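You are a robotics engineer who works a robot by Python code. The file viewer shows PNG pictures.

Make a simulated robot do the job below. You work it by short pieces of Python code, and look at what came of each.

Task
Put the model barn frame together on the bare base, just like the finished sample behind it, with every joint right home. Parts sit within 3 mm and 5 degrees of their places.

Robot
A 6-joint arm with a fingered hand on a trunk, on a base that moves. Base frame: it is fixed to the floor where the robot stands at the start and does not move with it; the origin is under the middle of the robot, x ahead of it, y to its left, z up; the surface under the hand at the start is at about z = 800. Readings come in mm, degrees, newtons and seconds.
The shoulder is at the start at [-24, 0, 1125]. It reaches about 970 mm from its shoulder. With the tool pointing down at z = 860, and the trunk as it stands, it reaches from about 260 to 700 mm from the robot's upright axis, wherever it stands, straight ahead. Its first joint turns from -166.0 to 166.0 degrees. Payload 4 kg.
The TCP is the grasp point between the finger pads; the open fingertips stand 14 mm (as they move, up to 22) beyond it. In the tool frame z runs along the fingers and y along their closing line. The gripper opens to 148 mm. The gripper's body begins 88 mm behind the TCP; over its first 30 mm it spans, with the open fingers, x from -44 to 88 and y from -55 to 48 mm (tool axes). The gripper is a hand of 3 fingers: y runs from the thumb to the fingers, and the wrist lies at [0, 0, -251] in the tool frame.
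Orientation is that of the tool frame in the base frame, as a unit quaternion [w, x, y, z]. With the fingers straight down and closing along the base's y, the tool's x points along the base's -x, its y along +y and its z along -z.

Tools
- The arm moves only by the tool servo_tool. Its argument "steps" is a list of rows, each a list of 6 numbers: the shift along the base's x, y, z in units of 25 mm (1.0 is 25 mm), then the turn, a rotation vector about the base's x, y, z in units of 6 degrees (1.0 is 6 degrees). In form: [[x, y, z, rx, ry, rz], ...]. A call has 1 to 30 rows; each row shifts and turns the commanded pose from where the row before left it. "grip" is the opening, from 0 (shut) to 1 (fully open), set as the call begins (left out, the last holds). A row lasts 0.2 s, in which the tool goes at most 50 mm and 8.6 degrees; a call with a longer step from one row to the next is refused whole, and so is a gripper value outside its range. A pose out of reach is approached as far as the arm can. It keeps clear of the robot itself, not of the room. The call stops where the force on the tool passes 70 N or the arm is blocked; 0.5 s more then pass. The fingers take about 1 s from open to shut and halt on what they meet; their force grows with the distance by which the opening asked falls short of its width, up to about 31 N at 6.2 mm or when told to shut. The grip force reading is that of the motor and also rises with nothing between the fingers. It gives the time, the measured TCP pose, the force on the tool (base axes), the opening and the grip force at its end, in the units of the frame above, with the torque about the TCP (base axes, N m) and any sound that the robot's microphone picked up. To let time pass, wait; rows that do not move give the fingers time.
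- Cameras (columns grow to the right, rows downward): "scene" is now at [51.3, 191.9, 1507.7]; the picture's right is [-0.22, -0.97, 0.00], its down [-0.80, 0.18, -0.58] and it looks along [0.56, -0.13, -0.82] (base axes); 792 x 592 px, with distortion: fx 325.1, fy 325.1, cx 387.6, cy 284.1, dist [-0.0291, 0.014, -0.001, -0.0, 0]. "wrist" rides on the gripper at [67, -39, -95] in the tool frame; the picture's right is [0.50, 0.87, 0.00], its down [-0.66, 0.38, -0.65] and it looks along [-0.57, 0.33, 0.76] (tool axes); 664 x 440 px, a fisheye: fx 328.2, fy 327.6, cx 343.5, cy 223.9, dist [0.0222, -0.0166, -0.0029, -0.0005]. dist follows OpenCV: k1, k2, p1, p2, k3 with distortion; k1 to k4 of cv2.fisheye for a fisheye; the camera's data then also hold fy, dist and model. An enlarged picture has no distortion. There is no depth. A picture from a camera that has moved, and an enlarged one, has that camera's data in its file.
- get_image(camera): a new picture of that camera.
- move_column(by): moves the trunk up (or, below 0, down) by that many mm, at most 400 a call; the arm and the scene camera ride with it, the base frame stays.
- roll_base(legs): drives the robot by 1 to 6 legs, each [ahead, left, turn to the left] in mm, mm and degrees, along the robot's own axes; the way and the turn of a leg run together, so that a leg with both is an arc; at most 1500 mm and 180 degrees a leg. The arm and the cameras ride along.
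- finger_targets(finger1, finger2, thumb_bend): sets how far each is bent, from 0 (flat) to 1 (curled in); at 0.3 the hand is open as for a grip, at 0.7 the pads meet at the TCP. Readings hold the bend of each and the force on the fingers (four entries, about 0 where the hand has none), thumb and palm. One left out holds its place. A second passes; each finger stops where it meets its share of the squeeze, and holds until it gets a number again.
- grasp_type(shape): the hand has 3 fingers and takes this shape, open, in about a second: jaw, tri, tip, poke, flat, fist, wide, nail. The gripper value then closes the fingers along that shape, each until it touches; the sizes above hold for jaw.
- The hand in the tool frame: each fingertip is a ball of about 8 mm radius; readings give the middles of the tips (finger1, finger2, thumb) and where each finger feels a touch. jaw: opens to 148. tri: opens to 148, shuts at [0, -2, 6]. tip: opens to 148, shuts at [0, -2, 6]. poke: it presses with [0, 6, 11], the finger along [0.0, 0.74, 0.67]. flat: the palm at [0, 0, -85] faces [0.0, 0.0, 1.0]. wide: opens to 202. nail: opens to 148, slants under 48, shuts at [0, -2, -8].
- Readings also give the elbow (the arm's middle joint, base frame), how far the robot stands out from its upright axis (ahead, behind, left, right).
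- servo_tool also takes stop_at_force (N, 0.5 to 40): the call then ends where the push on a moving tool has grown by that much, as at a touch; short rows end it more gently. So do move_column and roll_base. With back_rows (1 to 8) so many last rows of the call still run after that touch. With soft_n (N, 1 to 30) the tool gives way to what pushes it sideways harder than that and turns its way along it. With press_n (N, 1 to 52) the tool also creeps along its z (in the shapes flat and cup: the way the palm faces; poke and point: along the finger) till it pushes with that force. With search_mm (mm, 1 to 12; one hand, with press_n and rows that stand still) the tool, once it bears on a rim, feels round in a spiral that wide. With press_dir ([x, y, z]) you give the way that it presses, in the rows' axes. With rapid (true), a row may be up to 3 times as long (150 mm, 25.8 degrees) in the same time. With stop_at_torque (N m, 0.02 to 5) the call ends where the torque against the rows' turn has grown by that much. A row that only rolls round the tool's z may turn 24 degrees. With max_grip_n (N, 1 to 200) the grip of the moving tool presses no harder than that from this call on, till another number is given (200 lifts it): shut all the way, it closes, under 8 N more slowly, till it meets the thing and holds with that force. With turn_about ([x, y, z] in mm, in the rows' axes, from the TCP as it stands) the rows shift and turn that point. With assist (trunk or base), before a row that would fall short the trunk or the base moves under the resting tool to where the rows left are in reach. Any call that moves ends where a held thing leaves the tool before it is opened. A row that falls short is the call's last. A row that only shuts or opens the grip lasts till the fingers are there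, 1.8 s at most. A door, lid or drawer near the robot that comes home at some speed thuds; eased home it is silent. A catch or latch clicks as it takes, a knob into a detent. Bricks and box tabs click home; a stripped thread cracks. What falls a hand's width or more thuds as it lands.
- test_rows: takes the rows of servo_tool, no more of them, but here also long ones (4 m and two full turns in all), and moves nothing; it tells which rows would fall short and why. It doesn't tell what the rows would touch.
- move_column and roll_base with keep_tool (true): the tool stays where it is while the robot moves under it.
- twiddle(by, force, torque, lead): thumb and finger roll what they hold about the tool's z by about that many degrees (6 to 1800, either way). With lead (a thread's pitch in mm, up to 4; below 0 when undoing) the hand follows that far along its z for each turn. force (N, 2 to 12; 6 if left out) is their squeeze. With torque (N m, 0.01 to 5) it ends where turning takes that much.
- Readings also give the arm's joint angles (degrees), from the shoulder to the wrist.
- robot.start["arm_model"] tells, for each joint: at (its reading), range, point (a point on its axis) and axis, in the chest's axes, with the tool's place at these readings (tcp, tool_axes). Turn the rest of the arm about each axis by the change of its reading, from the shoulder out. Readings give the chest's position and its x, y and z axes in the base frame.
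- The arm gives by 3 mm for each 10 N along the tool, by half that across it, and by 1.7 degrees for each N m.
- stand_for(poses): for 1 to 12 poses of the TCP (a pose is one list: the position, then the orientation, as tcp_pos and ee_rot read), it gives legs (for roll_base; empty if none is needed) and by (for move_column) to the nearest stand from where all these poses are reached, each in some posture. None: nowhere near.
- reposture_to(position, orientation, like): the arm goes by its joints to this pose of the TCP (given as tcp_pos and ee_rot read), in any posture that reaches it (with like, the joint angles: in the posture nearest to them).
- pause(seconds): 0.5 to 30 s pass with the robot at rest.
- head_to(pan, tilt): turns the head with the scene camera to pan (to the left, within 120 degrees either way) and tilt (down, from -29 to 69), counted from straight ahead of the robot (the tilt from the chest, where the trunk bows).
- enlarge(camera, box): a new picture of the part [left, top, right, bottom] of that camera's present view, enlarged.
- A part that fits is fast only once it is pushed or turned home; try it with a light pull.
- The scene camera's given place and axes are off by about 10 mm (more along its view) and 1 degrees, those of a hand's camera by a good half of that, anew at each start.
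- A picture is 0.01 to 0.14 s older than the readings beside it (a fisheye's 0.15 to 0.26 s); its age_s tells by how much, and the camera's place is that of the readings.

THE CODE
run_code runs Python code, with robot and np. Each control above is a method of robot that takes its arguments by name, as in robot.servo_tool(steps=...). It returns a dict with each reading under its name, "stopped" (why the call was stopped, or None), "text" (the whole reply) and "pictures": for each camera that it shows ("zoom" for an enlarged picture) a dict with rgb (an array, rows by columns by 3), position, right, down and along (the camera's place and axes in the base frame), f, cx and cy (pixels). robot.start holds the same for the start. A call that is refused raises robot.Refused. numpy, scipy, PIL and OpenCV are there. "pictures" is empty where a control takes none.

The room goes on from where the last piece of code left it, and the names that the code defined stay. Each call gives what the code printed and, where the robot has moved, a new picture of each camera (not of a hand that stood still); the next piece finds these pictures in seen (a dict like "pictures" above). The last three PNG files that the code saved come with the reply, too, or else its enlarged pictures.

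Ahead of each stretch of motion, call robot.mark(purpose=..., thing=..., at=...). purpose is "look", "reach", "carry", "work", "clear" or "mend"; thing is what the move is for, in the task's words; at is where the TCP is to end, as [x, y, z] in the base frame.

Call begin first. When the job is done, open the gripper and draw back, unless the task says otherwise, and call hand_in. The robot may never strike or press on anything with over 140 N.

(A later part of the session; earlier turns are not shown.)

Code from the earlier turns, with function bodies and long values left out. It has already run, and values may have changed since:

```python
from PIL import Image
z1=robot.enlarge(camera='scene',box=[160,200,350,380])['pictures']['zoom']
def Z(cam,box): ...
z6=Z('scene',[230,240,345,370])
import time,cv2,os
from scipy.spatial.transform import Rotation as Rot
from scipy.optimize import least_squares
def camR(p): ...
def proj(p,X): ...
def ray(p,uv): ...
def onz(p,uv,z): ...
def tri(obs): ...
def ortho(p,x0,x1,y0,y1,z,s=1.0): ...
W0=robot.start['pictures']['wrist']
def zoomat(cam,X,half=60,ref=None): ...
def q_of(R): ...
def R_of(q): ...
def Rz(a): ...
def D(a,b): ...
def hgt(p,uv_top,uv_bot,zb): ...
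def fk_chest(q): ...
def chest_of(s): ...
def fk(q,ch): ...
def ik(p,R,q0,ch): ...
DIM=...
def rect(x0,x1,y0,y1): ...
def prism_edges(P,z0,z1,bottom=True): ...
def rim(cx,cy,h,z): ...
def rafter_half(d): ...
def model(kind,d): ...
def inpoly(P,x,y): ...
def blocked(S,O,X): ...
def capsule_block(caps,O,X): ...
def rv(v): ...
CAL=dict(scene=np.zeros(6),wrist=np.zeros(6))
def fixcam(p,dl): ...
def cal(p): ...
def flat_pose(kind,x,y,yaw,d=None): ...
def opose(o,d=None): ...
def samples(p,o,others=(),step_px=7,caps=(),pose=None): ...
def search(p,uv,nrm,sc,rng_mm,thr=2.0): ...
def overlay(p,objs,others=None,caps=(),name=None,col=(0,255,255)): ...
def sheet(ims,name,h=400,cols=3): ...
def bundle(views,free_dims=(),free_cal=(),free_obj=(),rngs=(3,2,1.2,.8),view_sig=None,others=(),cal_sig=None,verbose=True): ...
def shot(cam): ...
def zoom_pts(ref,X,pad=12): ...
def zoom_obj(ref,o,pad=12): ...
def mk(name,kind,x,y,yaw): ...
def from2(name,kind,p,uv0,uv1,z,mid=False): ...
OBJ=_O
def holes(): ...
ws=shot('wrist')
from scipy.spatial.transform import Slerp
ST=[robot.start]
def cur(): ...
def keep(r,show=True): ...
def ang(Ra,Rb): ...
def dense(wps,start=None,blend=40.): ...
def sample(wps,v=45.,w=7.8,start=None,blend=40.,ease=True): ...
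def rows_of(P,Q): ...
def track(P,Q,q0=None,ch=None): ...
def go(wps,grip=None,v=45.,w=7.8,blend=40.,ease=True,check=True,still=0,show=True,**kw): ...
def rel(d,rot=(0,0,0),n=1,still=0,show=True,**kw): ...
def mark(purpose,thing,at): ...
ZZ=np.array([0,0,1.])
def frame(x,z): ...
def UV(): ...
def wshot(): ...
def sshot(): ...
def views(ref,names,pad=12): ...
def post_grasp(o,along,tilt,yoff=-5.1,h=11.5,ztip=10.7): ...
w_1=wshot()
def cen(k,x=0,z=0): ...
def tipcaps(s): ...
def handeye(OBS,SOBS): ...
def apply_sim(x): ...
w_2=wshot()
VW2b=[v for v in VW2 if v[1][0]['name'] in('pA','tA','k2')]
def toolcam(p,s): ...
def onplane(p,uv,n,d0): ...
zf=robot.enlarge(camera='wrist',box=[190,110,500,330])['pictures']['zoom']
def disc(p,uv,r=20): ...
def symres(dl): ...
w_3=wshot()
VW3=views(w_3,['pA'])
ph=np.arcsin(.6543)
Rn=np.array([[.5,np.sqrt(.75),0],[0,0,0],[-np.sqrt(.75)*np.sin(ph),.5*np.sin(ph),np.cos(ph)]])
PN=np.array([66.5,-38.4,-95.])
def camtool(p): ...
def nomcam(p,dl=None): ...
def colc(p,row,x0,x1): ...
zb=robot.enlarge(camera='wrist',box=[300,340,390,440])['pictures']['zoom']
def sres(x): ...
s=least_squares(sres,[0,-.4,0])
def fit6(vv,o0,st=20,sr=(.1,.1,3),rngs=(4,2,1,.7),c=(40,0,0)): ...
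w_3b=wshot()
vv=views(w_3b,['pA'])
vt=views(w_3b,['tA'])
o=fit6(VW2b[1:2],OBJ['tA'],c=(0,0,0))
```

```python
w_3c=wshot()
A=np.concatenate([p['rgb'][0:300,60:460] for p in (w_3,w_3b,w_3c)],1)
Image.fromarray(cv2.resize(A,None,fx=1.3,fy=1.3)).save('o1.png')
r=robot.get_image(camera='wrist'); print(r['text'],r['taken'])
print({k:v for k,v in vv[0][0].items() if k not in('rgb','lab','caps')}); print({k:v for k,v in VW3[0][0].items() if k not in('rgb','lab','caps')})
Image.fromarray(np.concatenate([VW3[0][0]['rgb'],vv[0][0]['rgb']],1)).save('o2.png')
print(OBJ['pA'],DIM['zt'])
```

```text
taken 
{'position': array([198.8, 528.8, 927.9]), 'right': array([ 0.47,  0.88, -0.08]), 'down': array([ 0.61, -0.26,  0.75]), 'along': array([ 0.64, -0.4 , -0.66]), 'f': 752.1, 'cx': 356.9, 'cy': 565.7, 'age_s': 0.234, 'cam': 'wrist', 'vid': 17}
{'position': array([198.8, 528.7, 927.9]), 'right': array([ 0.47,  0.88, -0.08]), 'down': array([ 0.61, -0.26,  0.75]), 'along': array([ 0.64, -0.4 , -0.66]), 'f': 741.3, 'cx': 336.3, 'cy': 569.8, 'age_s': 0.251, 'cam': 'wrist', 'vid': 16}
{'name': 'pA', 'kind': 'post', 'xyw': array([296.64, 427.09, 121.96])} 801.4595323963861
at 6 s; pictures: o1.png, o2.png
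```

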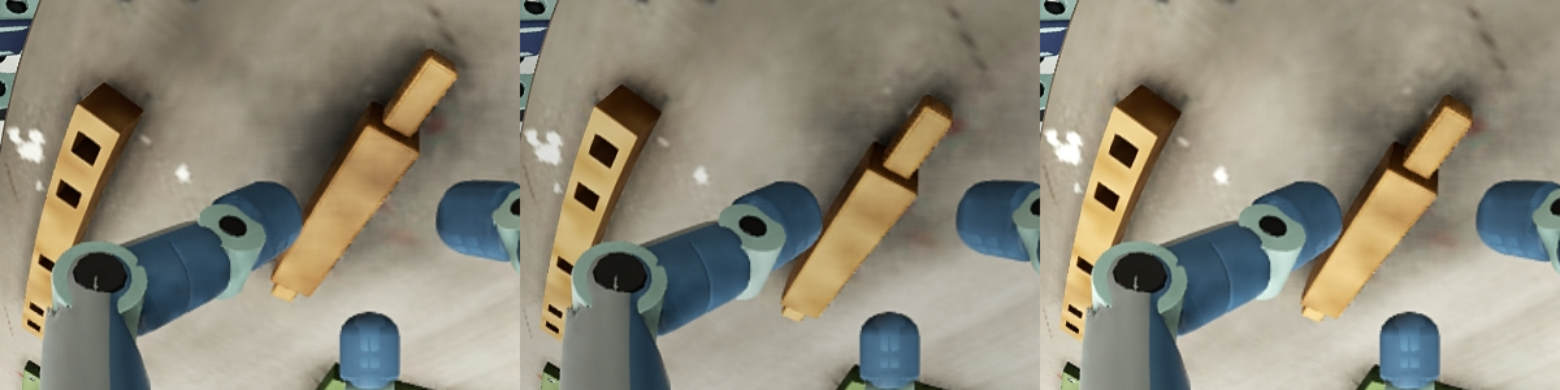

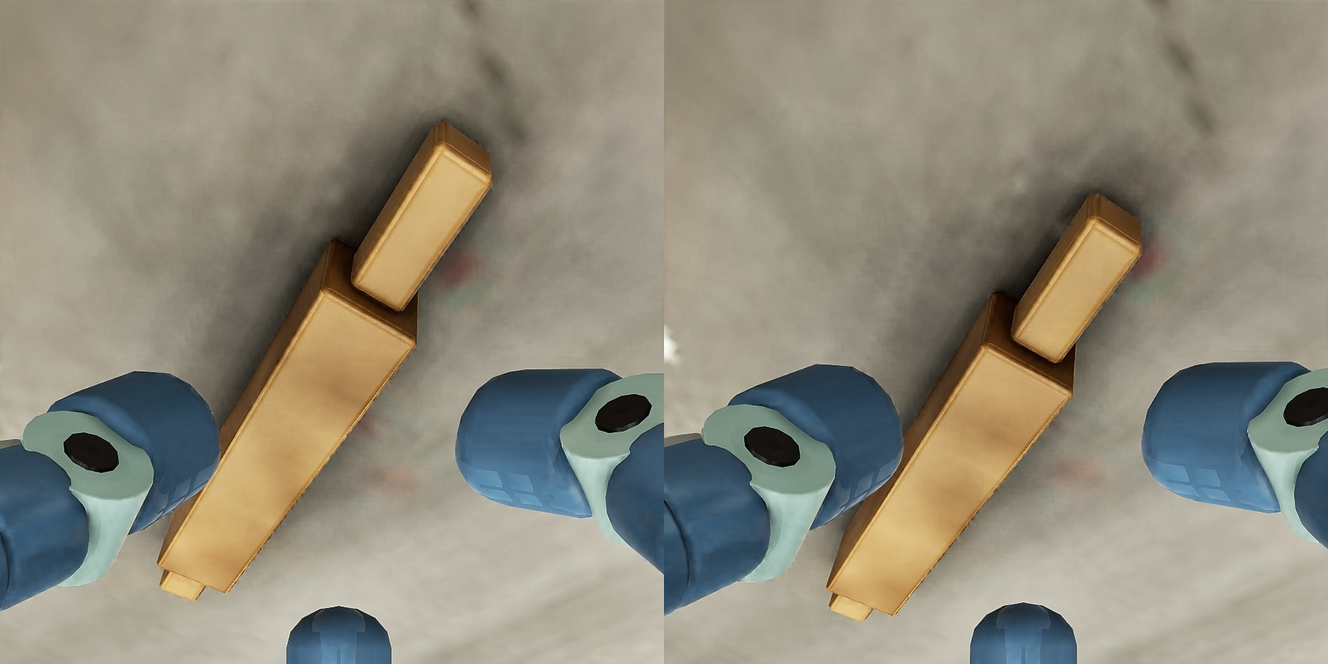

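```python
R,t=opose(OBJ['pA']); OBJ['pA']['xyw'][:2]-=R[:2,0]*11
w_3d=wshot(); vv=views(w_3d,['pA'],pad=16); bundle(vv,free_obj=[OBJ['pA']],rngs=(5,3,1.5,.8)); print(OBJ['pA'])
o=fit6(vv,OBJ['pA']); print(o['t'],o['sd'])
overlay(vv[0][0],[OBJ['pA']],caps=w_3d['caps'],name='o1.png')
s_3=sshot(); VS3=views(s_3,['base','pB','pC','pD','pE','pF','k1','k2','k3','l1','l2','tB','tC','u1','u2','r1','r2','r3'])
for v in VS3:
    o=v[1][0]; old=o['xyw'].copy(); o2=dict(o); bundle([(v[0],[o2])],free_obj=[o2],rngs=(3,1.5),verbose=False); print(o['name'],o2['xyw']-old,end='; ')
```

```text
fit: [('w19', 'pA', 154, 0.1)]
{'name': 'pA', 'kind': 'post', 'xyw': array([303.81, 417.79, 121.16])}
fit: [('w19', 'pA', 155, 0.07)]
[304.13 417.57 809.46] [0.18 0.15 0.3  0.1  0.1  0.08]
base [-0.1  -0.21  0.  ]; pB [-0.33 -0.19 -0.05]; pC [-0.26 -0.23  0.01]; pD [ 0.18 -0.54  0.14]; pE [-0.08 -0.33  0.09]; pF [-0.05 -0.4   0.04]; k1 [-0.36 -0.34  0.06]; k2 [-0.22 -0.23  0.07]; k3 [-0.2  -0.28  0.06]; l1 [-0.2  -0.27  0.01]; l2 [-0.08 -0.23  0.02]; tB [-0.16 -0.31 -0.04]; tC [-0.05 -0.43 -0.02]; u1 [-0.15 -0.23  0.04]; u2 [-0.26 -0.31  0.02]; r1 [-0.32 -0.25  0.02]; r2 [ 0.43  0.23 -0.01]; r3 [ 0.35  0.28 -0.  ];
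at 6 s; pictures: o1.png
```

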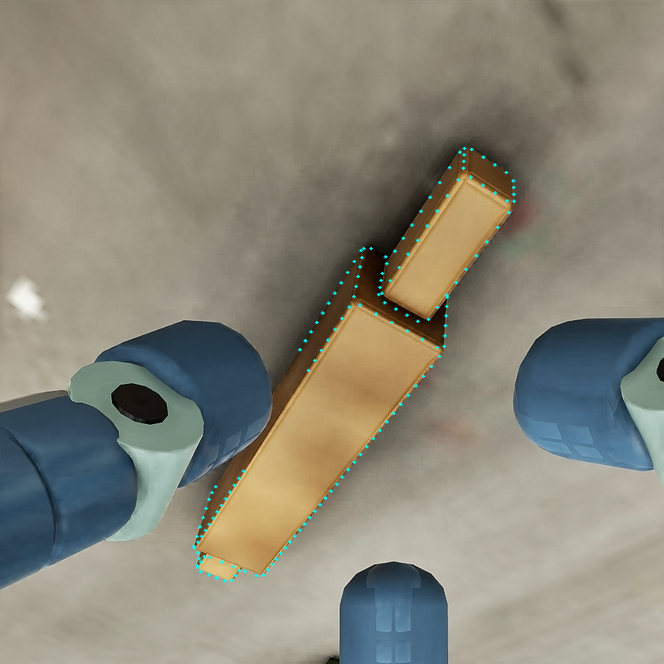

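```python
def cur():
    s=ST[0]
    if 'cur' not in s:
        p=s['pictures'].get('wrist') or robot.get_image(camera='wrist')['pictures']['wrist']
        s['cur']=camtool(p)
    return s['cur'][0].copy(),s['cur'][1].copy()
ST[0]['cur']=camtool(w_3d)
pg,Rg=post_grasp(OBJ['pA'],55,9,yoff=-6.3,h=12,ztip=6); print(pg,cur()[0])
mark('reach','post',pg)
r=go([(pg+[0,0,14],Rg),(pg-[0,0,4],Rg)],v=5,blend=6,ease=False,stop_at_force=2.5)
print(r['text']); print(cur()[0],list(r['pictures']))
```

```text
[280.26 468.92 819.39] [274.17 480.72 844.66]
t 8.3 tcp [278.2, 468.0, 819.9] F [1.0, 0.0, 1.2] T [0.02, -0.01, 0.01] w 44.7 ff 0.0 q [-60.1, 51.0, 0.0, 85.9, -20.5, 45.6, 44.2] STOP:stopped in row 7: the force on the tool changed by as much as was asked; the commanded pose now lies on the row's line, as far along as the tool got
   left [ 2.31  1.41 -3.73] [-0.   -0.04  0.03]
time_s: 8.3
tcp_pos: [278.2, 468.0, 819.9]
ee_rot: [0.069, 0.489, 0.869, -0.038]
force: [1.0, 0.0, 1.2]
wrist_torque: [0.02, -0.01, 0.01]
grip_width: 44.7
finger_force: 0.0
shape: jaw
bend: [0.58, 0.58, 0.58]
finger forces: [1.3, 0.1, 0.0, 0.0, 0.1, 0.1]
fingertips: [[25.1, 14.7, 6.3], [-26.1, 15.0, 6.1], [0.3, -30.1, 6.5]]
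touch: [[27.8, 10.5, 14.8], -, -]
joint angles: [-60.1, 51.0, 0.0, 85.9, -20.5, 45.6, 44.2]
elbow: [158.0, 273.6, 1310.4]
joints allow a turn about the tool's z of: [120.0, -210.0]
trunk travel left (down, up): [-275.0, 42.0]
robot x, y, heading: [1.5, -1.4, 0.1]
stands out: [340.0, 278.0, 557.0, 260.0]
chest position: [-53.7, 0.0, 1129.1]
chest axes: [[0.9912, 0.0, -0.1322], [0.0, 1.0, 0.0001], [0.1322, -0.0001, 0.9912]]
head pan, tilt: [-12.9, 54.7]
stopped in row 7: the force on the tool changed by as much as was asked; the commanded pose now lies on the row's line, as far along as the tool got
[277.95 467.51 819.12] []
at 8 s; pictures: scene, wrist
```

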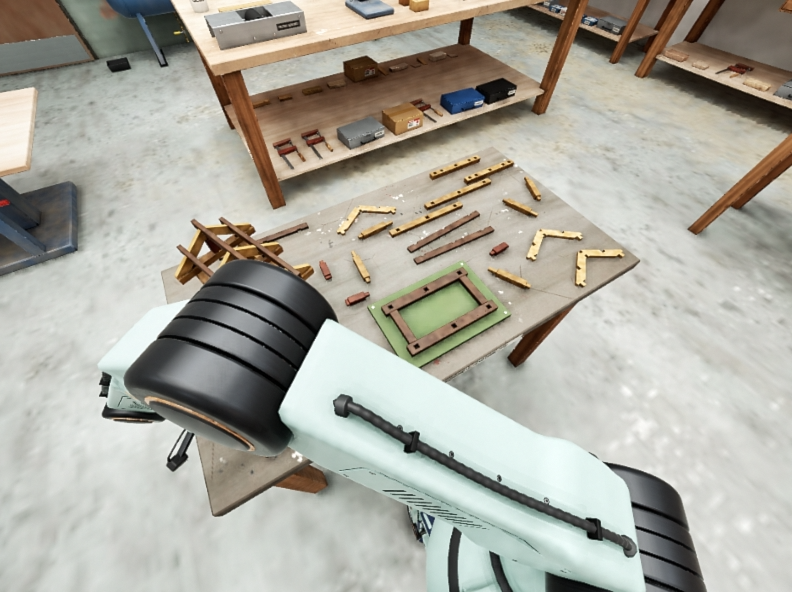

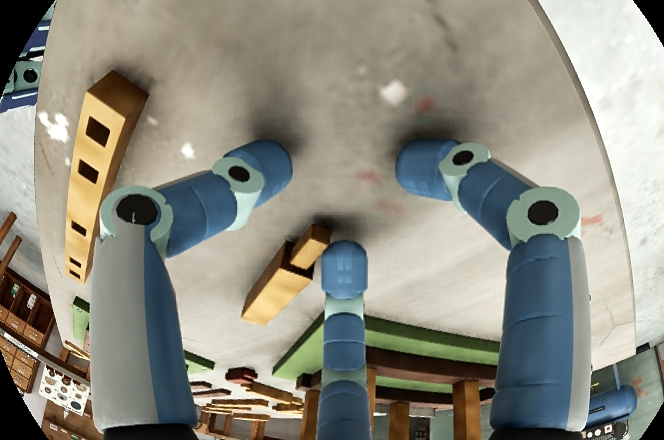

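```python
def coarse(ref,o,dx,dy,dw,n=(9,9,5),pad=25):
    """grid search of a flat pose on the edge strength"""
    best=None; R,t=opose(o); z=ref; pc=cal(z)
    if 'gm' not in z:
        lab=cv2.GaussianBlur(cv2.cvtColor(np.ascontiguousarray(z['rgb']).astype(np.float32)/255,cv2.COLOR_RGB2Lab),(0,0),1.5)
        z['gm']=(cv2.Sobel(lab,cv2.CV_32F,1,0),cv2.Sobel(lab,cv2.CV_32F,0,1))
    idx,ts,uv,nr,sc=samples(pc,o,caps=z.get('caps',())); E=model(o['kind'],DIM)[0]; Xl=E[idx,0]+(E[idx,1]-E[idx,0])*ts[:,None]
    for w in np.linspace(-dw,dw,n[2]):
        Rw=Rz(o['xyw'][2]+w)
        for a in np.linspace(-dx,dx,n[0]):
            for b in np.linspace(-dy,dy,n[1]):
                tt=t+R@[a,b,0]; q=proj(pc,Xl@Rw.T+tt).astype(np.float32)[None]
                gx=cv2.remap(z['gm'][0],q[...,0],q[...,1],cv2.INTER_LINEAR)[0]; gy=cv2.remap(z['gm'][1],q[...,0],q[...,1],cv2.INTER_LINEAR)[0]
                s=np.sqrt(np.linalg.norm(gx*nr[:,:1]+gy*nr[:,1:],axis=1)).mean()
                if best is None or s>best[0]: best=(s,np.r_[tt[:2],o['xyw'][2]+w])
    o['xyw']=best[1]; return best[0]
w_4=wshot(); T=onz(cal(w_4),[(253,321)],DIM['zt']+17.4)[0]; print(T)
OBJ['pA']['xyw'][:2]=T[:2]
coarse(w_4,OBJ['pA'],8,5,4,(17,11,5)); vv=views(w_4,['pA'],pad=16); bundle(vv,free_obj=[OBJ['pA']],rngs=(3,1.5,.8)); print(OBJ['pA'])
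keep(robot.pause(seconds=1.5))
w_5=wshot(); vv2=views(w_5,['pA'],pad=16); bundle(vv2,free_obj=[OBJ['pA']],rngs=(3,1.5,.8)); print(OBJ['pA'])
sheet([overlay(vv[0][0],[OBJ['pA']]),overlay(vv2[0][0],[OBJ['pA']])],'o1.png',h=450)
```

```text
[346.53 359.41 818.86]
fit: [('w21', 'pA', 167, 0.13)]
{'name': 'pA', 'kind': 'post', 'xyw': array([348.92, 356.78, 121.26])}
t 9.8 tcp [278.2, 468.0, 820.0] F [-0.9, 0.6, 1.4] T [0.05, 0.0, 0.03] w 44.4 ff 0.1 q [-60.1, 51.0, 0.0, 85.9, -20.5, 45.6, 44.2] 
fit: [('w22', 'pA', 167, 0.15)]
{'name': 'pA', 'kind': 'post', 'xyw': array([348.74, 357.07, 121.28])}
at 10 s; pictures: scene, wrist, o1.png
```

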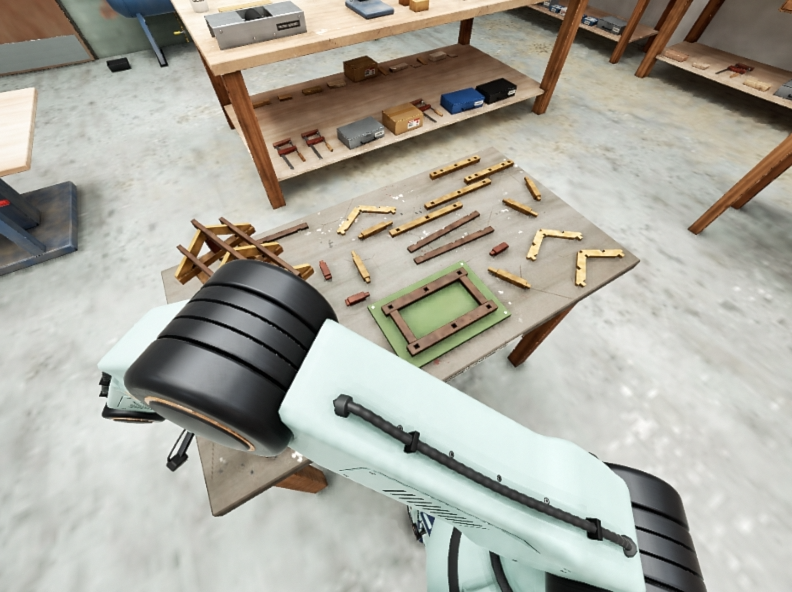

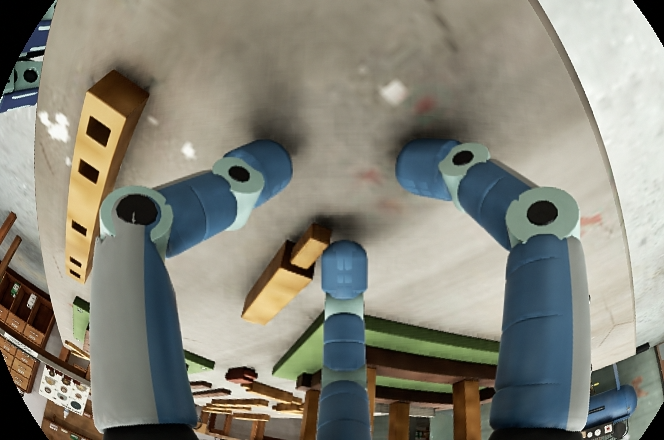

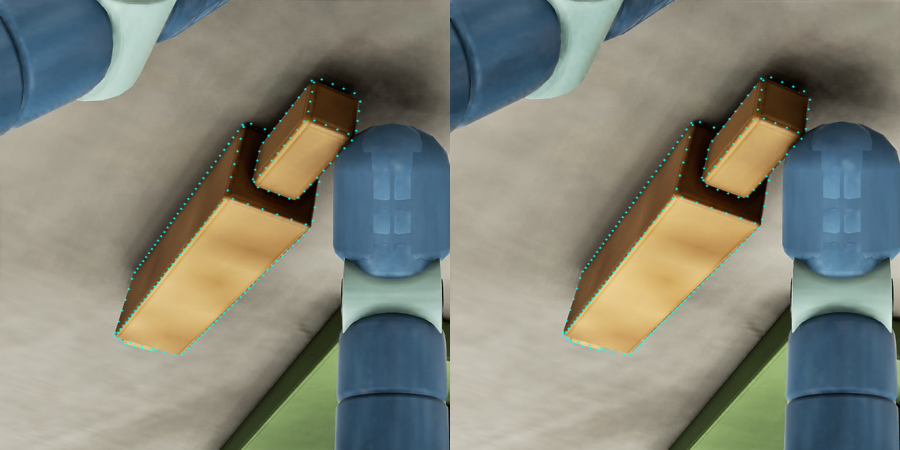

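```python
srcc=r'''
def places(base=None):
    """final poses (kind,R,t) of all parts on a base"""
    Rb,tb=opose(base or OBJ['base']); u,v=Rb[:,0],Rb[:,1]; d=DIM; z0=d['bh']+d['sh']; z1=z0+d['pL']; z2=z1+d['lh']; z3=z2+d['th']; out={}
    for n,s in(('F',1),('N',-1)):
        for m,k in(('R',-1),('M',0),('L',1)): out['post'+n+m]=('post',np.c_[ZZ,u,v],tb+u*s*d['a']+v*k*d['pitch']+ZZ*z0)
        out['plate'+n]=('plate',np.c_[v,-u,ZZ],tb+u*s*d['a']+ZZ*(z1+d['lh']/2))
        out['purlin'+n]=('purlin',np.c_[v,ZZ,u],tb+u*s*(d['r_n0']+d['r_n1'])/2+ZZ*(z3+d['r_nf']-d['ud']+d['uw']/2))
    out['purlinC']=('purlin',np.c_[v,ZZ,u],tb+ZZ*(z3+d['r_ny']-d['ud']+d['uw']/2))
    for m,k in(('R',-1),('M',0),('L',1)):
        c=tb+v*k*d['pitch']; out['tie'+m]=('tie',Rb,c+ZZ*(z2+d['th']/2)); out['king'+m]=('king',np.c_[ZZ,v,-u],c+ZZ*z3); out['rafter'+m]=('rafter',np.c_[u,ZZ,-v],c+ZZ*z3)
    return {k:dict(name=k,kind=a,R=R,t=t) for k,(a,R,t) in out.items()}
def sdist(S,X):
    out=np.full(len(X),1e9)
    for P,z0,z1 in S:
        A=P; e=np.roll(P,-1,0)-P; r=X[:,None,:2]-A[None]; s=np.clip((r*e).sum(2)/(e*e).sum(1),0,1); d2=np.linalg.norm(r-s[...,None]*e,axis=2).min(1)
        d2=np.where(inpoly(P,X[:,0],X[:,1]),-d2,d2); dz=np.maximum(z0-X[:,2],X[:,2]-z1)
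        out=np.minimum(out,np.hypot(np.maximum(d2,0),np.maximum(dz,0))+np.minimum(np.maximum(d2,dz),0))
    return out
FE=[np.array([np.cos(np.radians(a)),np.sin(np.radians(a)),0]) for a in(30,150,-90)]
def hand_balls(rs):
    B=[]
    def seg(n,a,b,r0,r1,k):
        for s in np.linspace(0,1,k): B.append((n,a+(b-a)*s,r0+(r1-r0)*s))
    for i,(e,r) in enumerate(zip(FE,np.broadcast_to(rs,3))):
        n=('f1','f2','th')[i]; T=e*r+ZZ*6
        Dp=e*(min(r+12,80) if r>20 else r+14)+ZZ*((-11-.2*max(0,r-30)) if i<2 else -17); K=e*((44+.29*r) if i<2 else (52+.2*r))+ZZ*(-43 if i<2 else -46); M=e*36+ZZ*-88
        B.append((n+'tip',T,8.3)); seg(n+'d',T+(Dp-T)*.35,Dp,9.5,10,3); seg(n+'m',Dp,K,9.5,11.5,5); seg(n+'p',K,M,11.5,12,6); B.append(('palm',e*33+ZZ*-104,18))
    B.append(('palm',ZZ*-128,42)); seg('wrist',ZZ*-160,ZZ*-230,44,50,4); B.append(('wrist',ZZ*-255,62))
    B.append(('cam',np.array([72,-41.5,-100]),21)); seg('cam',np.array([66,-38,-108]),np.array([35,-20,-135]),14,14,3)
    return [b[0] for b in B],np.array([b[1] for b in B]),np.array([b[2] for b in B])
def clearance(p,R,rs,objs,skip=(),top=4,extra=None):
    nm,C,rad=hand_balls(rs); X=C@R.T+p; res={}
    if extra is not None: nm=nm+['held']*len(extra); X=np.r_[X,extra@R.T+p]; rad=np.r_[rad,np.zeros(len(extra))]
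    m=np.array([not any(n.startswith(s) for s in skip) for n in nm]); nm=[n for n,k in zip(nm,m) if k]; X=X[m]; rad=rad[m]
    dd=X[:,2]-rad-DIM['zt']; i=dd.argmin(); res['table']=(round(float(dd[i]),1),nm[i])
    for o in objs:
        Ro,to=opose(o)
        if np.linalg.norm(to-p)>520: continue
        dd=sdist(model(o['kind'],DIM)[1],(X-to)@Ro)-rad; i=dd.argmin(); res[o['name']]=(round(float(dd[i]),1),nm[i])
    return sorted(res.items(),key=lambda kv:kv[1][0])[:top]
def path_clear(wps,rs,objs,start=None,blend=40.,extra=None,skip=(),frm=0):
    P,Q=sample(wps,12,2.5,start,blend,False); best={}
    for i,(p,R) in enumerate(zip(P,Q.as_matrix())):
        if i<frm: continue
        for k,(dv,n) in clearance(p,R,rs,objs,skip,6,extra):
            if k not in best or dv<best[k][0]: best[k]=(dv,n,'%d/%d'%(i,len(P)-1))
    return sorted(best.items(),key=lambda kv:kv[1][0])[:5]
def world(*but): return [o for k,o in OBJ.items() if k not in but]+SAMPLE
'''
open('libc.py','w').write(srcc); exec(srcc)
z1['cam']='scene'; z1['vid']=1
A,B,C=onz(cal(z1),[(454,540),(648,349),(204,319)],DIM['zt']+DIM['bh']); print(A,B,C,np.linalg.norm(B-A),np.linalg.norm(C-A))
cc=(B+C)/2; SB=dict(name='Sbase',kind='base',xyw=np.array([cc[0],cc[1],np.degrees(np.arctan2(*(B-A)[1::-1]))]))
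SAMPLE=[dict(o,name='S'+k) for k,o in places(SB).items()]
bundle([(z1,[SB])],free_obj=[SB],rngs=(3,2,1),others=SAMPLE); print(SB)
SAMPLE=[dict(o,name='S'+k) for k,o in places(SB).items()]+[SB]
z6['cam']='scene'; z6['vid']=1
overlay(z1,SAMPLE,name='o1.png')
pg,Rg=post_grasp(OBJ['pA'],55,9,yoff=-6.3,h=12.3,ztip=6); print(pg,clearance(pg,Rg,30,world()))
```

```text
[372.19 393.55 812.78] [494.89 242.45 812.78] [603.17 583.43 812.78] 194.65223610451955 299.0072373128535
fit: [('s1', 'Sbase', 275, 0.2)]
{'name': 'Sbase', 'kind': 'base', 'xyw': array([551.29, 413.49, -51.04])}
[325.07 408.15 819.69] [('table', (-0.1, 'f1tip')), ('pA', (4.3, 'f2tip')), ('Sbase', (12.1, 'f2d')), ('StieR', (36.1, 'palm'))]
at 10 s; pictures: o1.png
```

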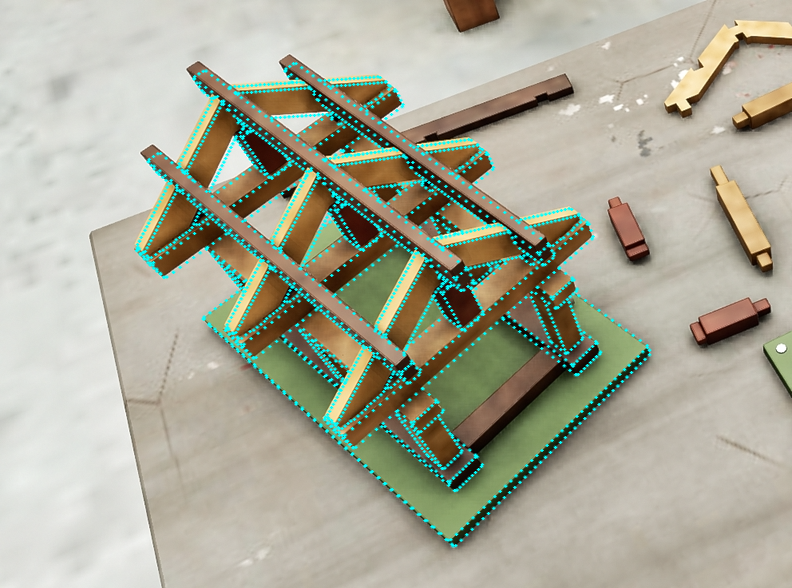

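```python
p0,R0=cur(); pg[2]=820.6
wp=[(p0+[0,0,18],R0),(pg+[0,0,20],Rg),(pg,Rg)]
print(path_clear(wp,30,world(),blend=12))
mark('mend','post',pg)
r=go(wp,v=18,blend=12)
w_6=wshot(); vv=views(w_6,['pA'],pad=16); bundle(vv,free_obj=[OBJ['pA']],rngs=(3,1.5,.8)); print(OBJ['pA'])
p,R=cur(); Ro,to=opose(OBJ['pA']); print('post in tool',(to+55*Ro[:,0]-p)@R, Ro[:,0]@R)
```

```text
[('pA', (-0.7, 'f2tip', '0/9')), ('table', (-0.5, 'f1tip', '0/9')), ('Sbase', (12.6, 'f2d', '9/9')), ('SplateN', (35.6, 'f2p', '8/9')), ('StieR', (36.1, 'palm', '9/9'))]
t 11.7 tcp [326.1, 409.1, 819.5] F [0.9, 0.1, -0.8] T [0.01, -0.01, 0.0] w 45.4 ff 0.1 q [-52.9, 47.6, 0.0, 91.9, -22.1, 41.5, 39.1] 
   left [-1.09 -0.01  0.3 ] [ 0.15 -0.15  0.18]
fit: [('w23', 'pA', 158, 0.14)]
{'name': 'pA', 'kind': 'post', 'xyw': array([350.49, 356.14, 121.31])}
post in tool [-0.48 -6.21 10.38] [ 0.99 -0.   -0.16]
at 12 s; pictures: scene, wrist, 160_zoom.png
```

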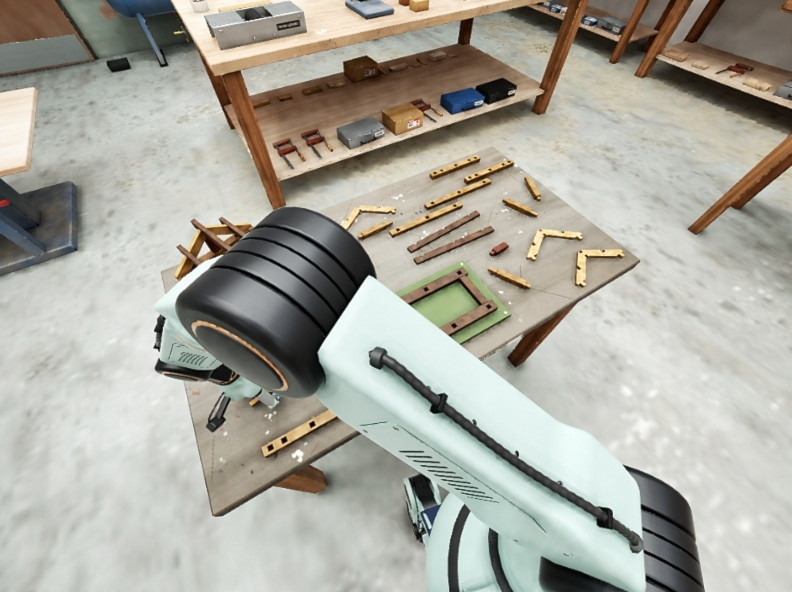

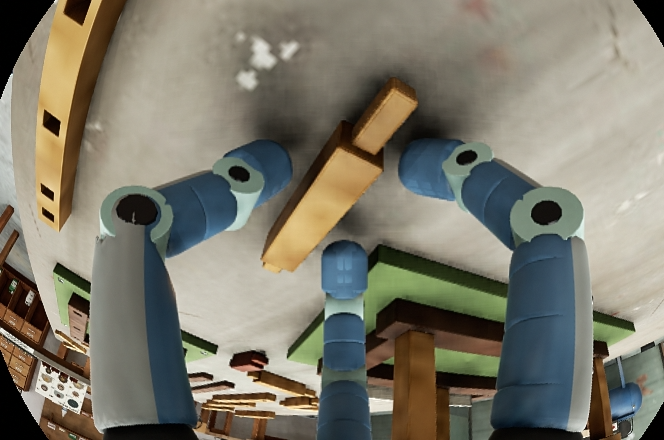

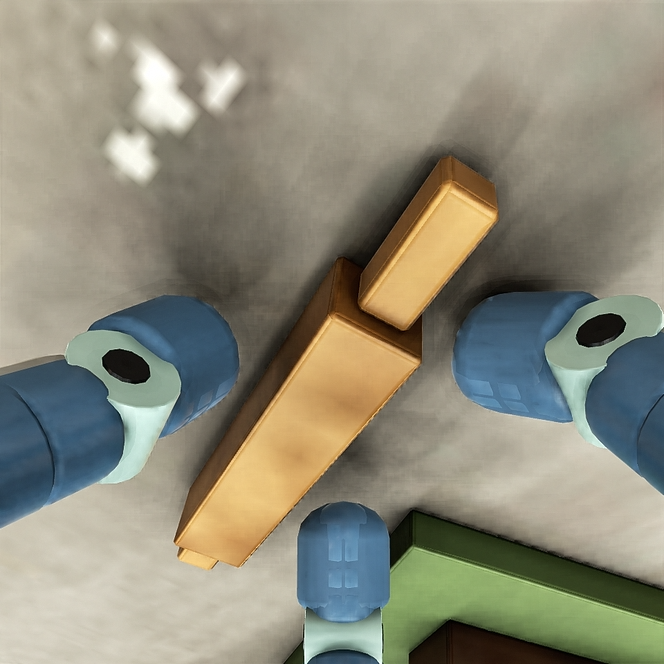

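```python
mark('reach','post',cur()[0])
r=rel([0,0,0],grip=0.0,max_grip_n=15)
print({k:r.get(k) for k in('bend','finger forces','fingertips','touch')})
def held(name,o0=None,ref=None,st=3,sr=(4,4,4),c=None,rngs=(3,2,1,.7),others=()):
    """fit a held part in the wrist picture; returns pose in the tool frame"""
    o=dict(o0 or OBJ[name]); o['R'],o['t']=opose(o); o.pop('xyw',None); o['c']=c if c is not None else {'post':[50,0,0],'king':[22,0,0],'rafter':[30,35,0]}.get(o['kind'],[0,0,0]); o['prior']=(o['R'].copy(),o['t'].copy(),st,np.array(sr,float))
    ref=ref or wshot(); z=zoom_obj(ref,o,14); vs=[(z,[o])]
    if o['kind'] not in('post','king'): vs.append((ref,[o]))
    r=bundle(vs,free_obj=[o],rngs=rngs,others=others); o['sd']=r['sd']; p,R=camtool(ref); o['Rt']=R.T@o['R']; o['tt']=(o['t']-p)@R; o['pic']=z
    return o
h=held('pA'); print(h['tt'],h['Rt'].round(3),h['sd'],h['t']); overlay(h['pic'],[h],caps=h['pic']['caps'],name='o1.png')
```

```text
t 13.0 tcp [326.0, 409.1, 819.8] F [0.1, 1.1, -0.7] T [0.03, 0.04, -0.01] w 25.2 ff 0.0 q [-52.9, 47.6, 0.0, 91.9, -22.2, 41.5, 39.1] 
{'bend': [0.64, 0.63, 0.63], 'finger forces': [0.5, 0.1, 0.1, 0.0, 0.6, 0.1], 'fingertips': [[17.3, 10.0, 5.6], [-16.7, 9.6, 6.2], [0.5, -21.8, 6.2]], 'touch': [[16.8, 3.2, 5.4], None, [-0.6, -14.5, 6.4]]}
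fit: [('w24', 'pA', 133, 0.07)]
[-56.08  -5.09  19.96] [[ 0.99  0.02 -0.16]
 [ 0.02 -1.    0.01]
 [-0.16 -0.01 -0.99]] [0.25 0.18 0.37 0.34 0.43 0.12] [351.84 355.4  809.67]
at 13 s; pictures: scene, wrist, o1.png
```

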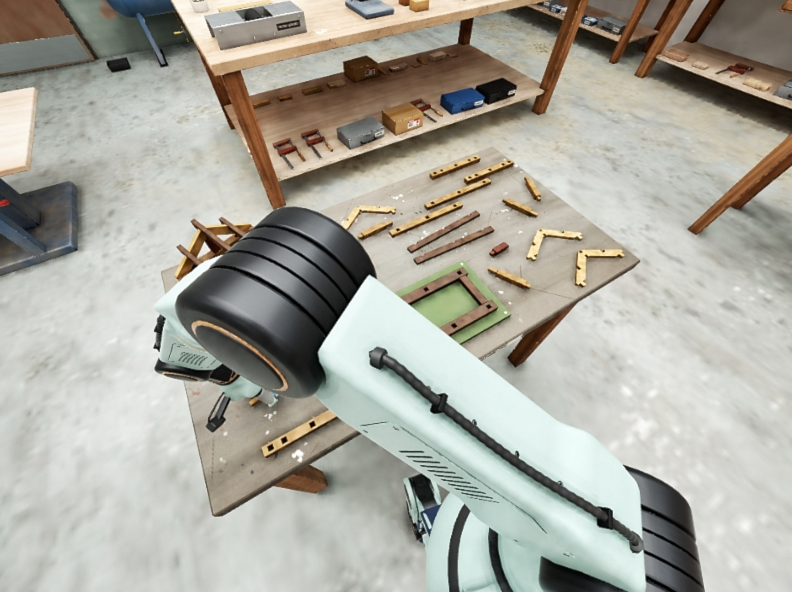

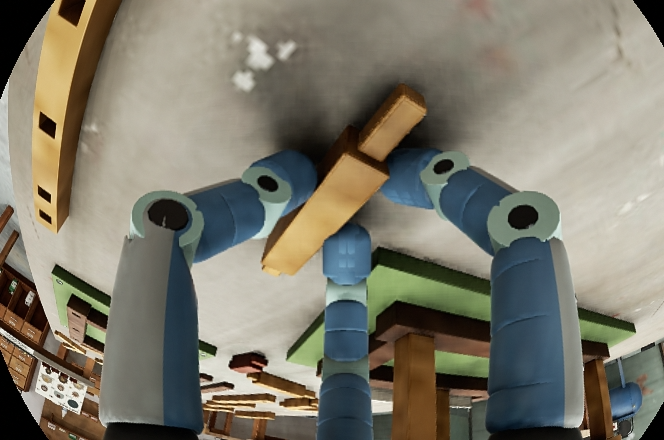

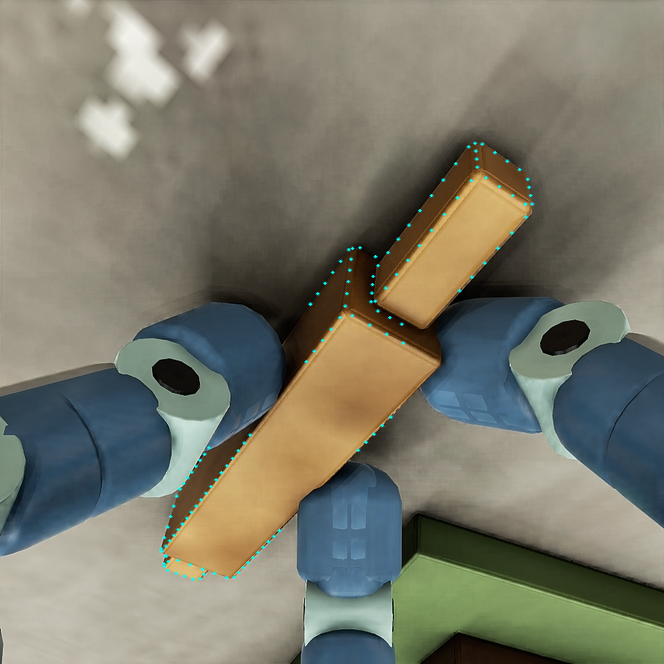

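```python
def hs(r=None):
    r=r or ST[0]; print({k:r.get(k) for k in('bend','finger forces','fingertips','touch')})
r=rel([0,0,0],n=3); hs()
```

```text
t 14.0 tcp [325.9, 409.0, 819.8] F [0.4, -0.6, -0.3] T [0.01, 0.0, 0.01] w 22.6 ff 14.9 q [-52.9, 47.6, 0.0, 91.9, -22.2, 41.5, 39.1] 
{'bend': [0.71, 0.7, 0.62], 'finger forces': [10.9, 9.9, 0.0, 0.0, 15.0, 0.1], 'fingertips': [[4.9, 7.8, 2.1], [-8.0, 8.0, 2.2], [-0.5, -21.0, 5.1]], 'touch': [[2.5, 3.5, 3.6], [-6.3, 3.6, 3.9], [0.3, -16.3, 5.4]]}
at 14 s; pictures: scene, wrist
```

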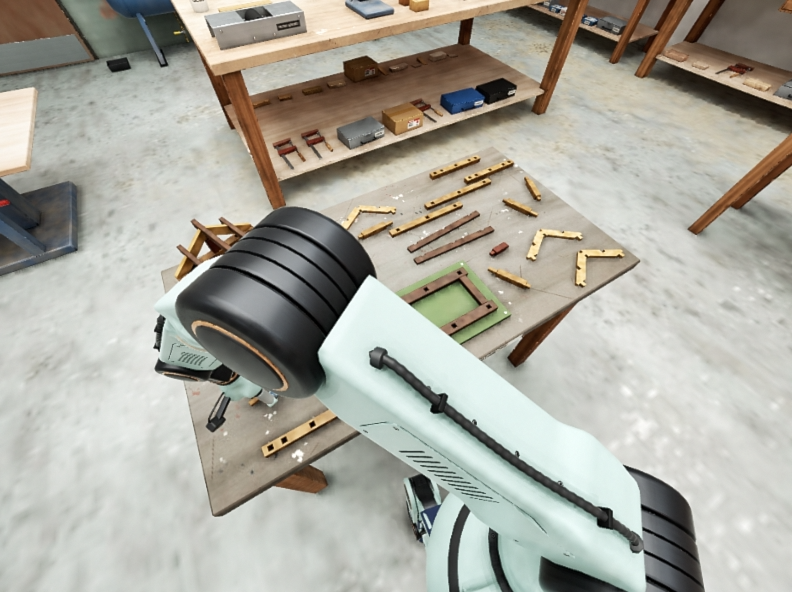

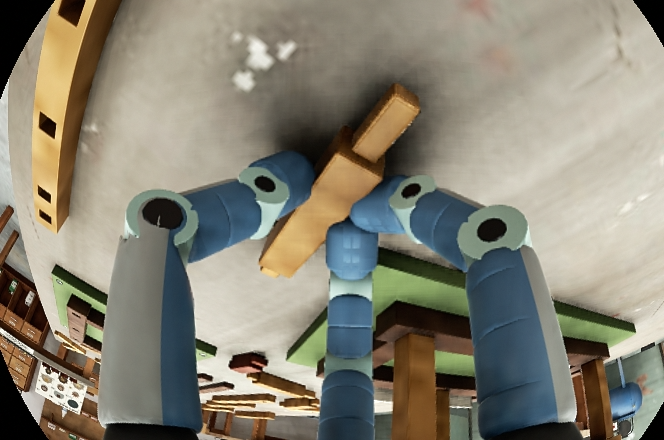

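```python
mark('mend','post',cur()[0]-[0,0,3])
r=keep(robot.finger_targets(finger1=0.655,finger2=0.655,thumb_bend=0.58)); hs()
r=rel([0,0,-3]); hs()
r=keep(robot.finger_targets(thumb_bend=0.8)); hs()
h=held('pA',h); print(h['tt'],h['Rt'].round(3),h['sd'],h['t']); overlay(h['pic'],[h],caps=h['pic']['caps'],name='o1.png')
```

```text
t 15.3 tcp [325.8, 409.0, 819.8] F [0.2, 0.2, -0.2] T [0.03, 0.01, 0.01] w 28.3 ff 0.1 q [-52.9, 47.6, 0.0, 91.9, -22.2, 41.5, 39.1] 
{'bend': [0.65, 0.65, 0.57], 'finger forces': [0.1, 0.1, 0.0, 0.0, 0.1, 0.0], 'fingertips': [[15.4, 8.6, 5.7], [-15.2, 8.8, 5.9], [0.1, -31.5, 5.3]], 'touch': None}
t 16.0 tcp [326.9, 407.7, 817.9] F [0.5, 0.2, 0.2] T [0.0, 0.05, -0.03] w 27.5 ff 0.2 q [-52.8, 47.8, 0.0, 92.1, -22.3, 41.1, 39.3] 
{'bend': [0.65, 0.65, 0.57], 'finger forces': [0.4, 0.1, 0.0, 0.0, 0.0, 0.1], 'fingertips': [[14.2, 7.7, 6.6], [-15.2, 8.8, 5.9], [0.1, -31.5, 5.3]], 'touch': [[15.6, 4.2, 14.2], None, None]}
t 17.2 tcp [327.1, 407.6, 818.1] F [1.0, 0.0, -0.2] T [0.02, -0.01, -0.03] w 18.0 ff 9.8 q [-52.8, 47.8, 0.0, 92.1, -22.3, 41.1, 39.3] 
{'bend': [0.65, 0.65, 0.64], 'finger forces': [4.5, 5.7, 0.1, 0.1, 9.3, 0.0], 'fingertips': [[15.4, 9.2, 6.1], [-15.2, 8.8, 5.9], [-0.5, -20.0, 7.2]], 'touch': [[16.0, 3.0, 8.2], [-15.9, 2.7, 6.1], [-0.2, -14.5, 7.1]]}
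fit: [('w25', 'pA', 131, 0.07)]
[-56.1   -3.47  17.27] [[ 0.99 -0.   -0.15]
 [ 0.   -1.    0.05]
 [-0.15 -0.05 -0.99]] [0.25 0.18 0.37 0.35 0.4  0.13] [353.2  355.81 809.58]
at 17 s; pictures: scene, wrist, o1.png
```

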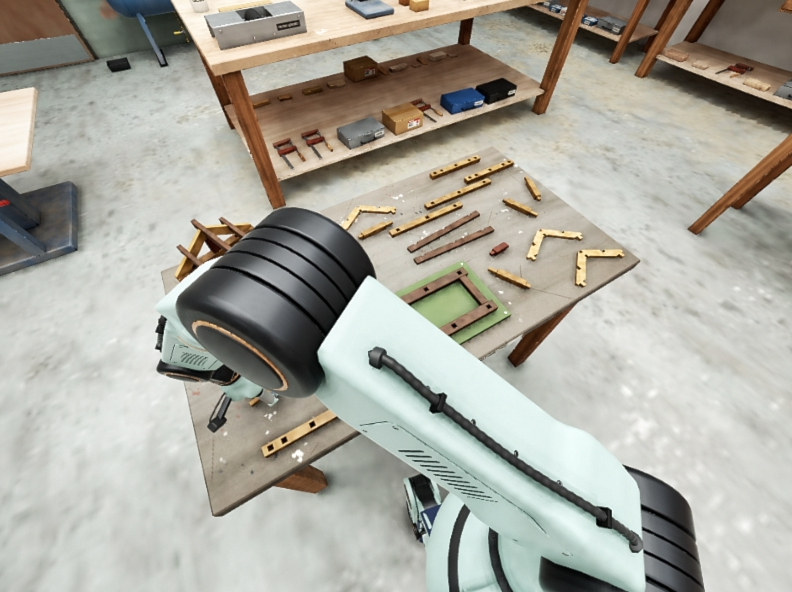

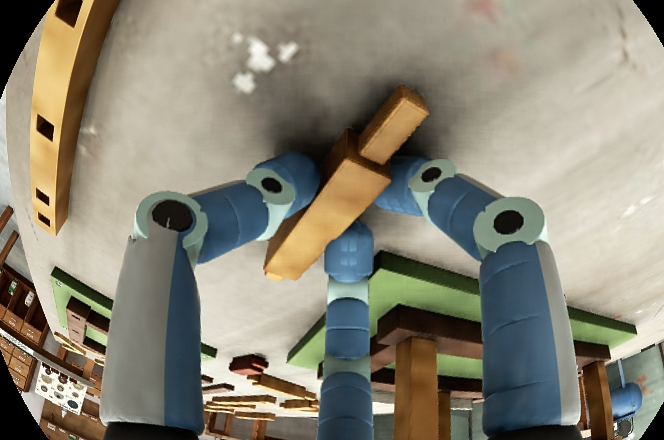

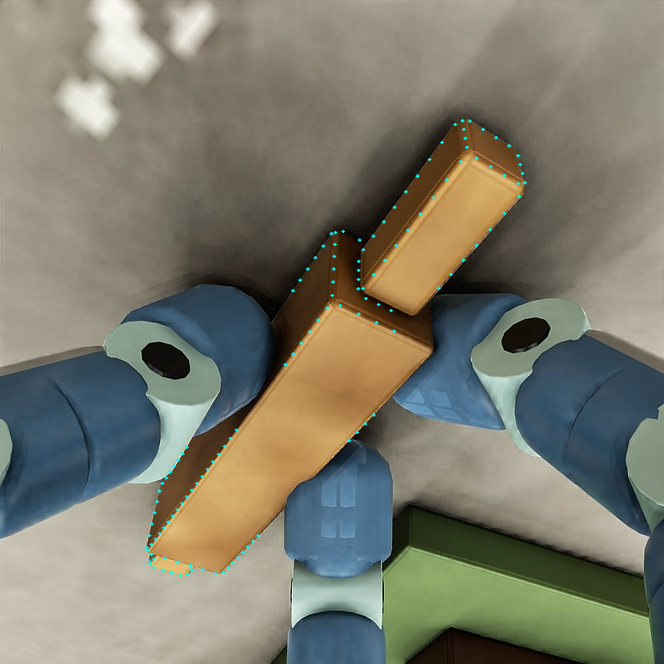

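```python
def tool_for(h,Rf,tf):
    R=Rf@h['Rt'].T; return tf-R@h['tt'],R
def held_pts(h):
    E=model(h['kind'],DIM)[0]; X=np.concatenate([E[:,0]+(E[:,1]-E[:,0])*s for s in(0,.2,.4,.6,.8)]); X=np.unique(X.round(1),axis=0); return X@h['Rt'].T+h['tt']
U,V,Bc=UV(); Hh=holes(); Rpost=np.c_[ZZ,-U,-V]
pi_,Ri=tool_for(h,Rpost,Hh['FL']); print(pi_,Hh['FL'])
p0,R0=cur()
Rm=Slerp([0,1],Rot.from_matrix([R0,Ri]))([.35,.85]).as_matrix()
wp=[(p0+[-5,-3,55],R0),(np.array([335,270,965.]),Rm[0]),(pi_+[-25,30,90],Rm[1]),(pi_+[0,0,50],Ri),(pi_+[0,0,21],Ri)]
P,Q=sample(wp,40,7.5,blend=45); print(track(P,Q)[1])
print(path_clear(wp,[17,17,21],world('pA'),extra=held_pts(h),blend=45,frm=2))
print(clearance(pi_,Ri,[17,17,28],world('pA')))
mark('carry','post',pi_)
r=go(wp,v=40,w=7.5,blend=45); hs()
```

```text
[459.18  93.82 886.66] [454.06 101.16 828.55]
{'err': 0.0, 'margin': [111.0, 57.0, 29.0, 102.0, 18.0, 106.0], 'maxstep': 18.0, 'n': 16, 'end': [15.0, 61.0, 0.0, 83.0, 62.0, 97.0, -66.0]}
[('base', (8.2, 'held', '44/44')), ('table', (22.3, 'held', '2/44')), ('Sbase', (33.2, 'f2tip', '2/44')), ('SplateN', (33.4, 'f2m', '4/44')), ('StieR', (38.7, 'palm', '2/44'))]
[('base', (14.5, 'f2m')), ('table', (38.6, 'f2m')), ('pD', (54.8, 'wrist')), ('k2', (72.9, 'f2d'))]
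t 20.8 tcp [460.5, 95.5, 907.0] F [-0.4, 0.7, 0.3] T [-0.02, -0.02, 0.02] w 18.0 ff 9.6 q [14.5, 60.9, 0.0, 82.7, 61.9, 96.7, -66.0] 
   left [-1.32 -0.77 -0.65] [-0.22  0.43 -0.04]
{'bend': [0.65, 0.65, 0.64], 'finger forces': [3.7, 5.5, 0.0, 0.0, 9.3, 0.0], 'fingertips': [[15.2, 7.3, 6.0], [-14.0, 8.6, 6.5], [0.0, -20.9, 6.8]], 'touch': [[15.9, 2.1, 6.5], [-14.0, 2.1, 6.0], [0.9, -16.1, 6.9]]}
at 21 s; pictures: scene, wrist
```

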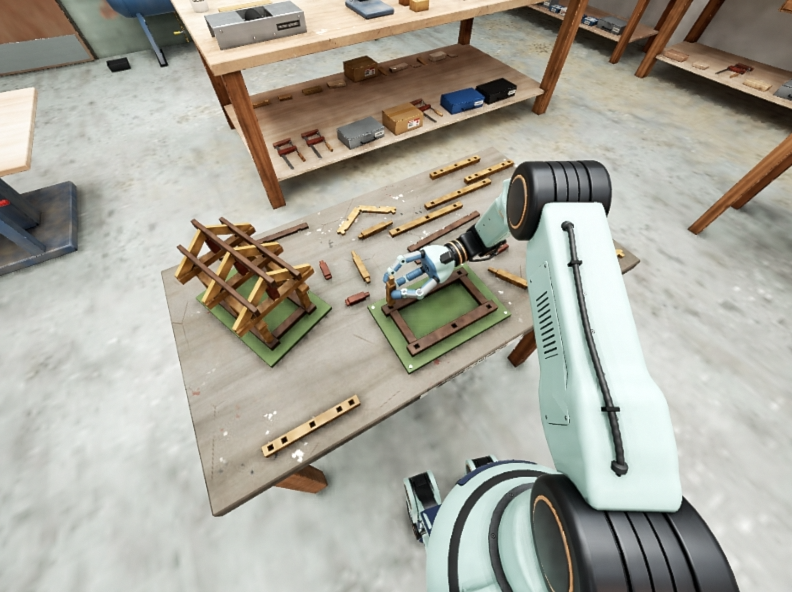

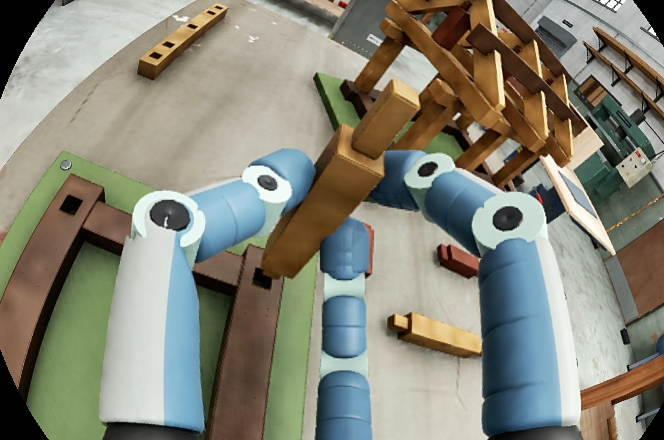

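```python
def relfit(h,fixed,focus,use_scene=True,rngs=(4,2.5,1.3,.8),st=3,sr=2.5,extra_free=(),show=True,scene_held=True,occl=()):
    """pose of the held part in the model frame of the fixed parts; focus = points to zoom on"""
    w=wshot(); p,R=camtool(w); o=dict(h); o['R']=R@h['Rt']; o['t']=p+R@h['tt']; o['prior']=(o['R'].copy(),o['t'].copy(),st,np.full(3,sr))
    fx=[OBJ[k] for k in fixed]; vs=[]; pics=[]
    z=zoom_obj(w,o,8) if o['kind'] in('post','king') else None
    if z is not None: vs.append((z,[o])); pics.append(z)
    for F in focus:
        zf=zoom_pts(w,F,22)
        if zf is not None: vs.append((zf,[o]+fx)); pics.append(zf)
    vs.append((w,fx+([o] if z is None else [])))
    if use_scene:
        s=sshot()
        for F in focus:
            zs=zoom_pts(s,F,45)
            if zs is not None: vs.append((zs,([o] if scene_held else [])+fx)); pics.append(zs)
        vs.append((zoom_obj(s,OBJ['base']),fx))
    oth=[o]+fx+[OBJ[k] for k in occl]
    r=bundle(vs,free_obj=[o]+[OBJ[k] for k in extra_free],rngs=rngs,view_sig=(2.,.4),others=oth,verbose=show)
    o['VD']=r['VD']; o['sd']=r['sd']; o['w']=w
    wc=fixcam(cal(w),r['VD'][w['vid']]); Rw=camR(wc).T@camR(cal(w)); pw=wc['position']+Rw@(p-cal(w)['position']); Rtool=Rw@R
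    o['tool']=(pw,Rtool); o['Rt']=Rtool.T@o['R']; o['tt']=(o['t']-pw)@Rtool
    ims=[]
    for z in pics:
        q=fixcam(cal(z),r['VD'][z['vid']]); im=np.ascontiguousarray(z['rgb']).copy()
        for ob,col in [(o,(0,255,255))]+[(f,(255,255,0)) for f in fx]:
            for u in samples(q,ob,oth,step_px=6,caps=z['caps'])[2]: cv2.circle(im,(int(round(u[0]*8)),int(round(u[1]*8))),10,col,-1,cv2.LINE_AA,3)
        ims.append(im)
    o['ims']=ims; sheet(ims,'o1.png',h=400,cols=3 if len(ims)!=4 else 4)
    if show: print('VD',r['VD'],'tool offset (model-read)',pw-p,'in hand',o['tt'],'moved',o['tt']-h['tt'],ang(o['Rt'],h['Rt']))
    return o
def err(o,Rf,tf,pt=(0,0,0)):
    U,V,_=UV(); B=np.c_[U,V,ZZ]; pt=np.array(pt,float)
    d=(tf+Rf@pt)-(o['t']+o['R']@pt); w=np.degrees(Rot.from_matrix(Rf@o['R'].T).as_rotvec())
    print('to go (u,v,z)',d@B,'turn (u,v,z)',w@B); return d,w
h2=relfit(h,['base'],[[Hh['FL'],Hh['FL']+[0,0,25]]]); d,w=err(h2,Rpost,Hh['FL'],(-12.8,0,0)); print(h2['sd'][-6:])
```

```text
fit: [('w26', 'pA', 138, 0.09), ('w26', 'pA', 52, 0.1), ('w26', 'base', 38, 0.06), ('w26', 'base', 131, 0.41), ('s27', 'pA', 91, 0.1), ('s27', 'base', 110, 0.1), ('s27', 'base', 473, 0.12)]
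VD {26: array([ 1.06, -2.5 , -4.47, -0.31,  0.23, -0.54]), 27: array([-0.39, -3.24, -1.52, -0.2 , -0.01,  0.  ])} tool offset (model-read) [-0.56 -1.54  4.78] in hand [-55.99  -5.03  17.81] moved [ 0.12 -1.56  0.55] 3.7404173815627977
to go (u,v,z) [ -0.4    0.71 -26.34] turn (u,v,z) [0.26 1.85 3.51]
[0.2  0.14 0.23 0.11 0.15 0.24]
at 21 s; pictures: o1.png
```

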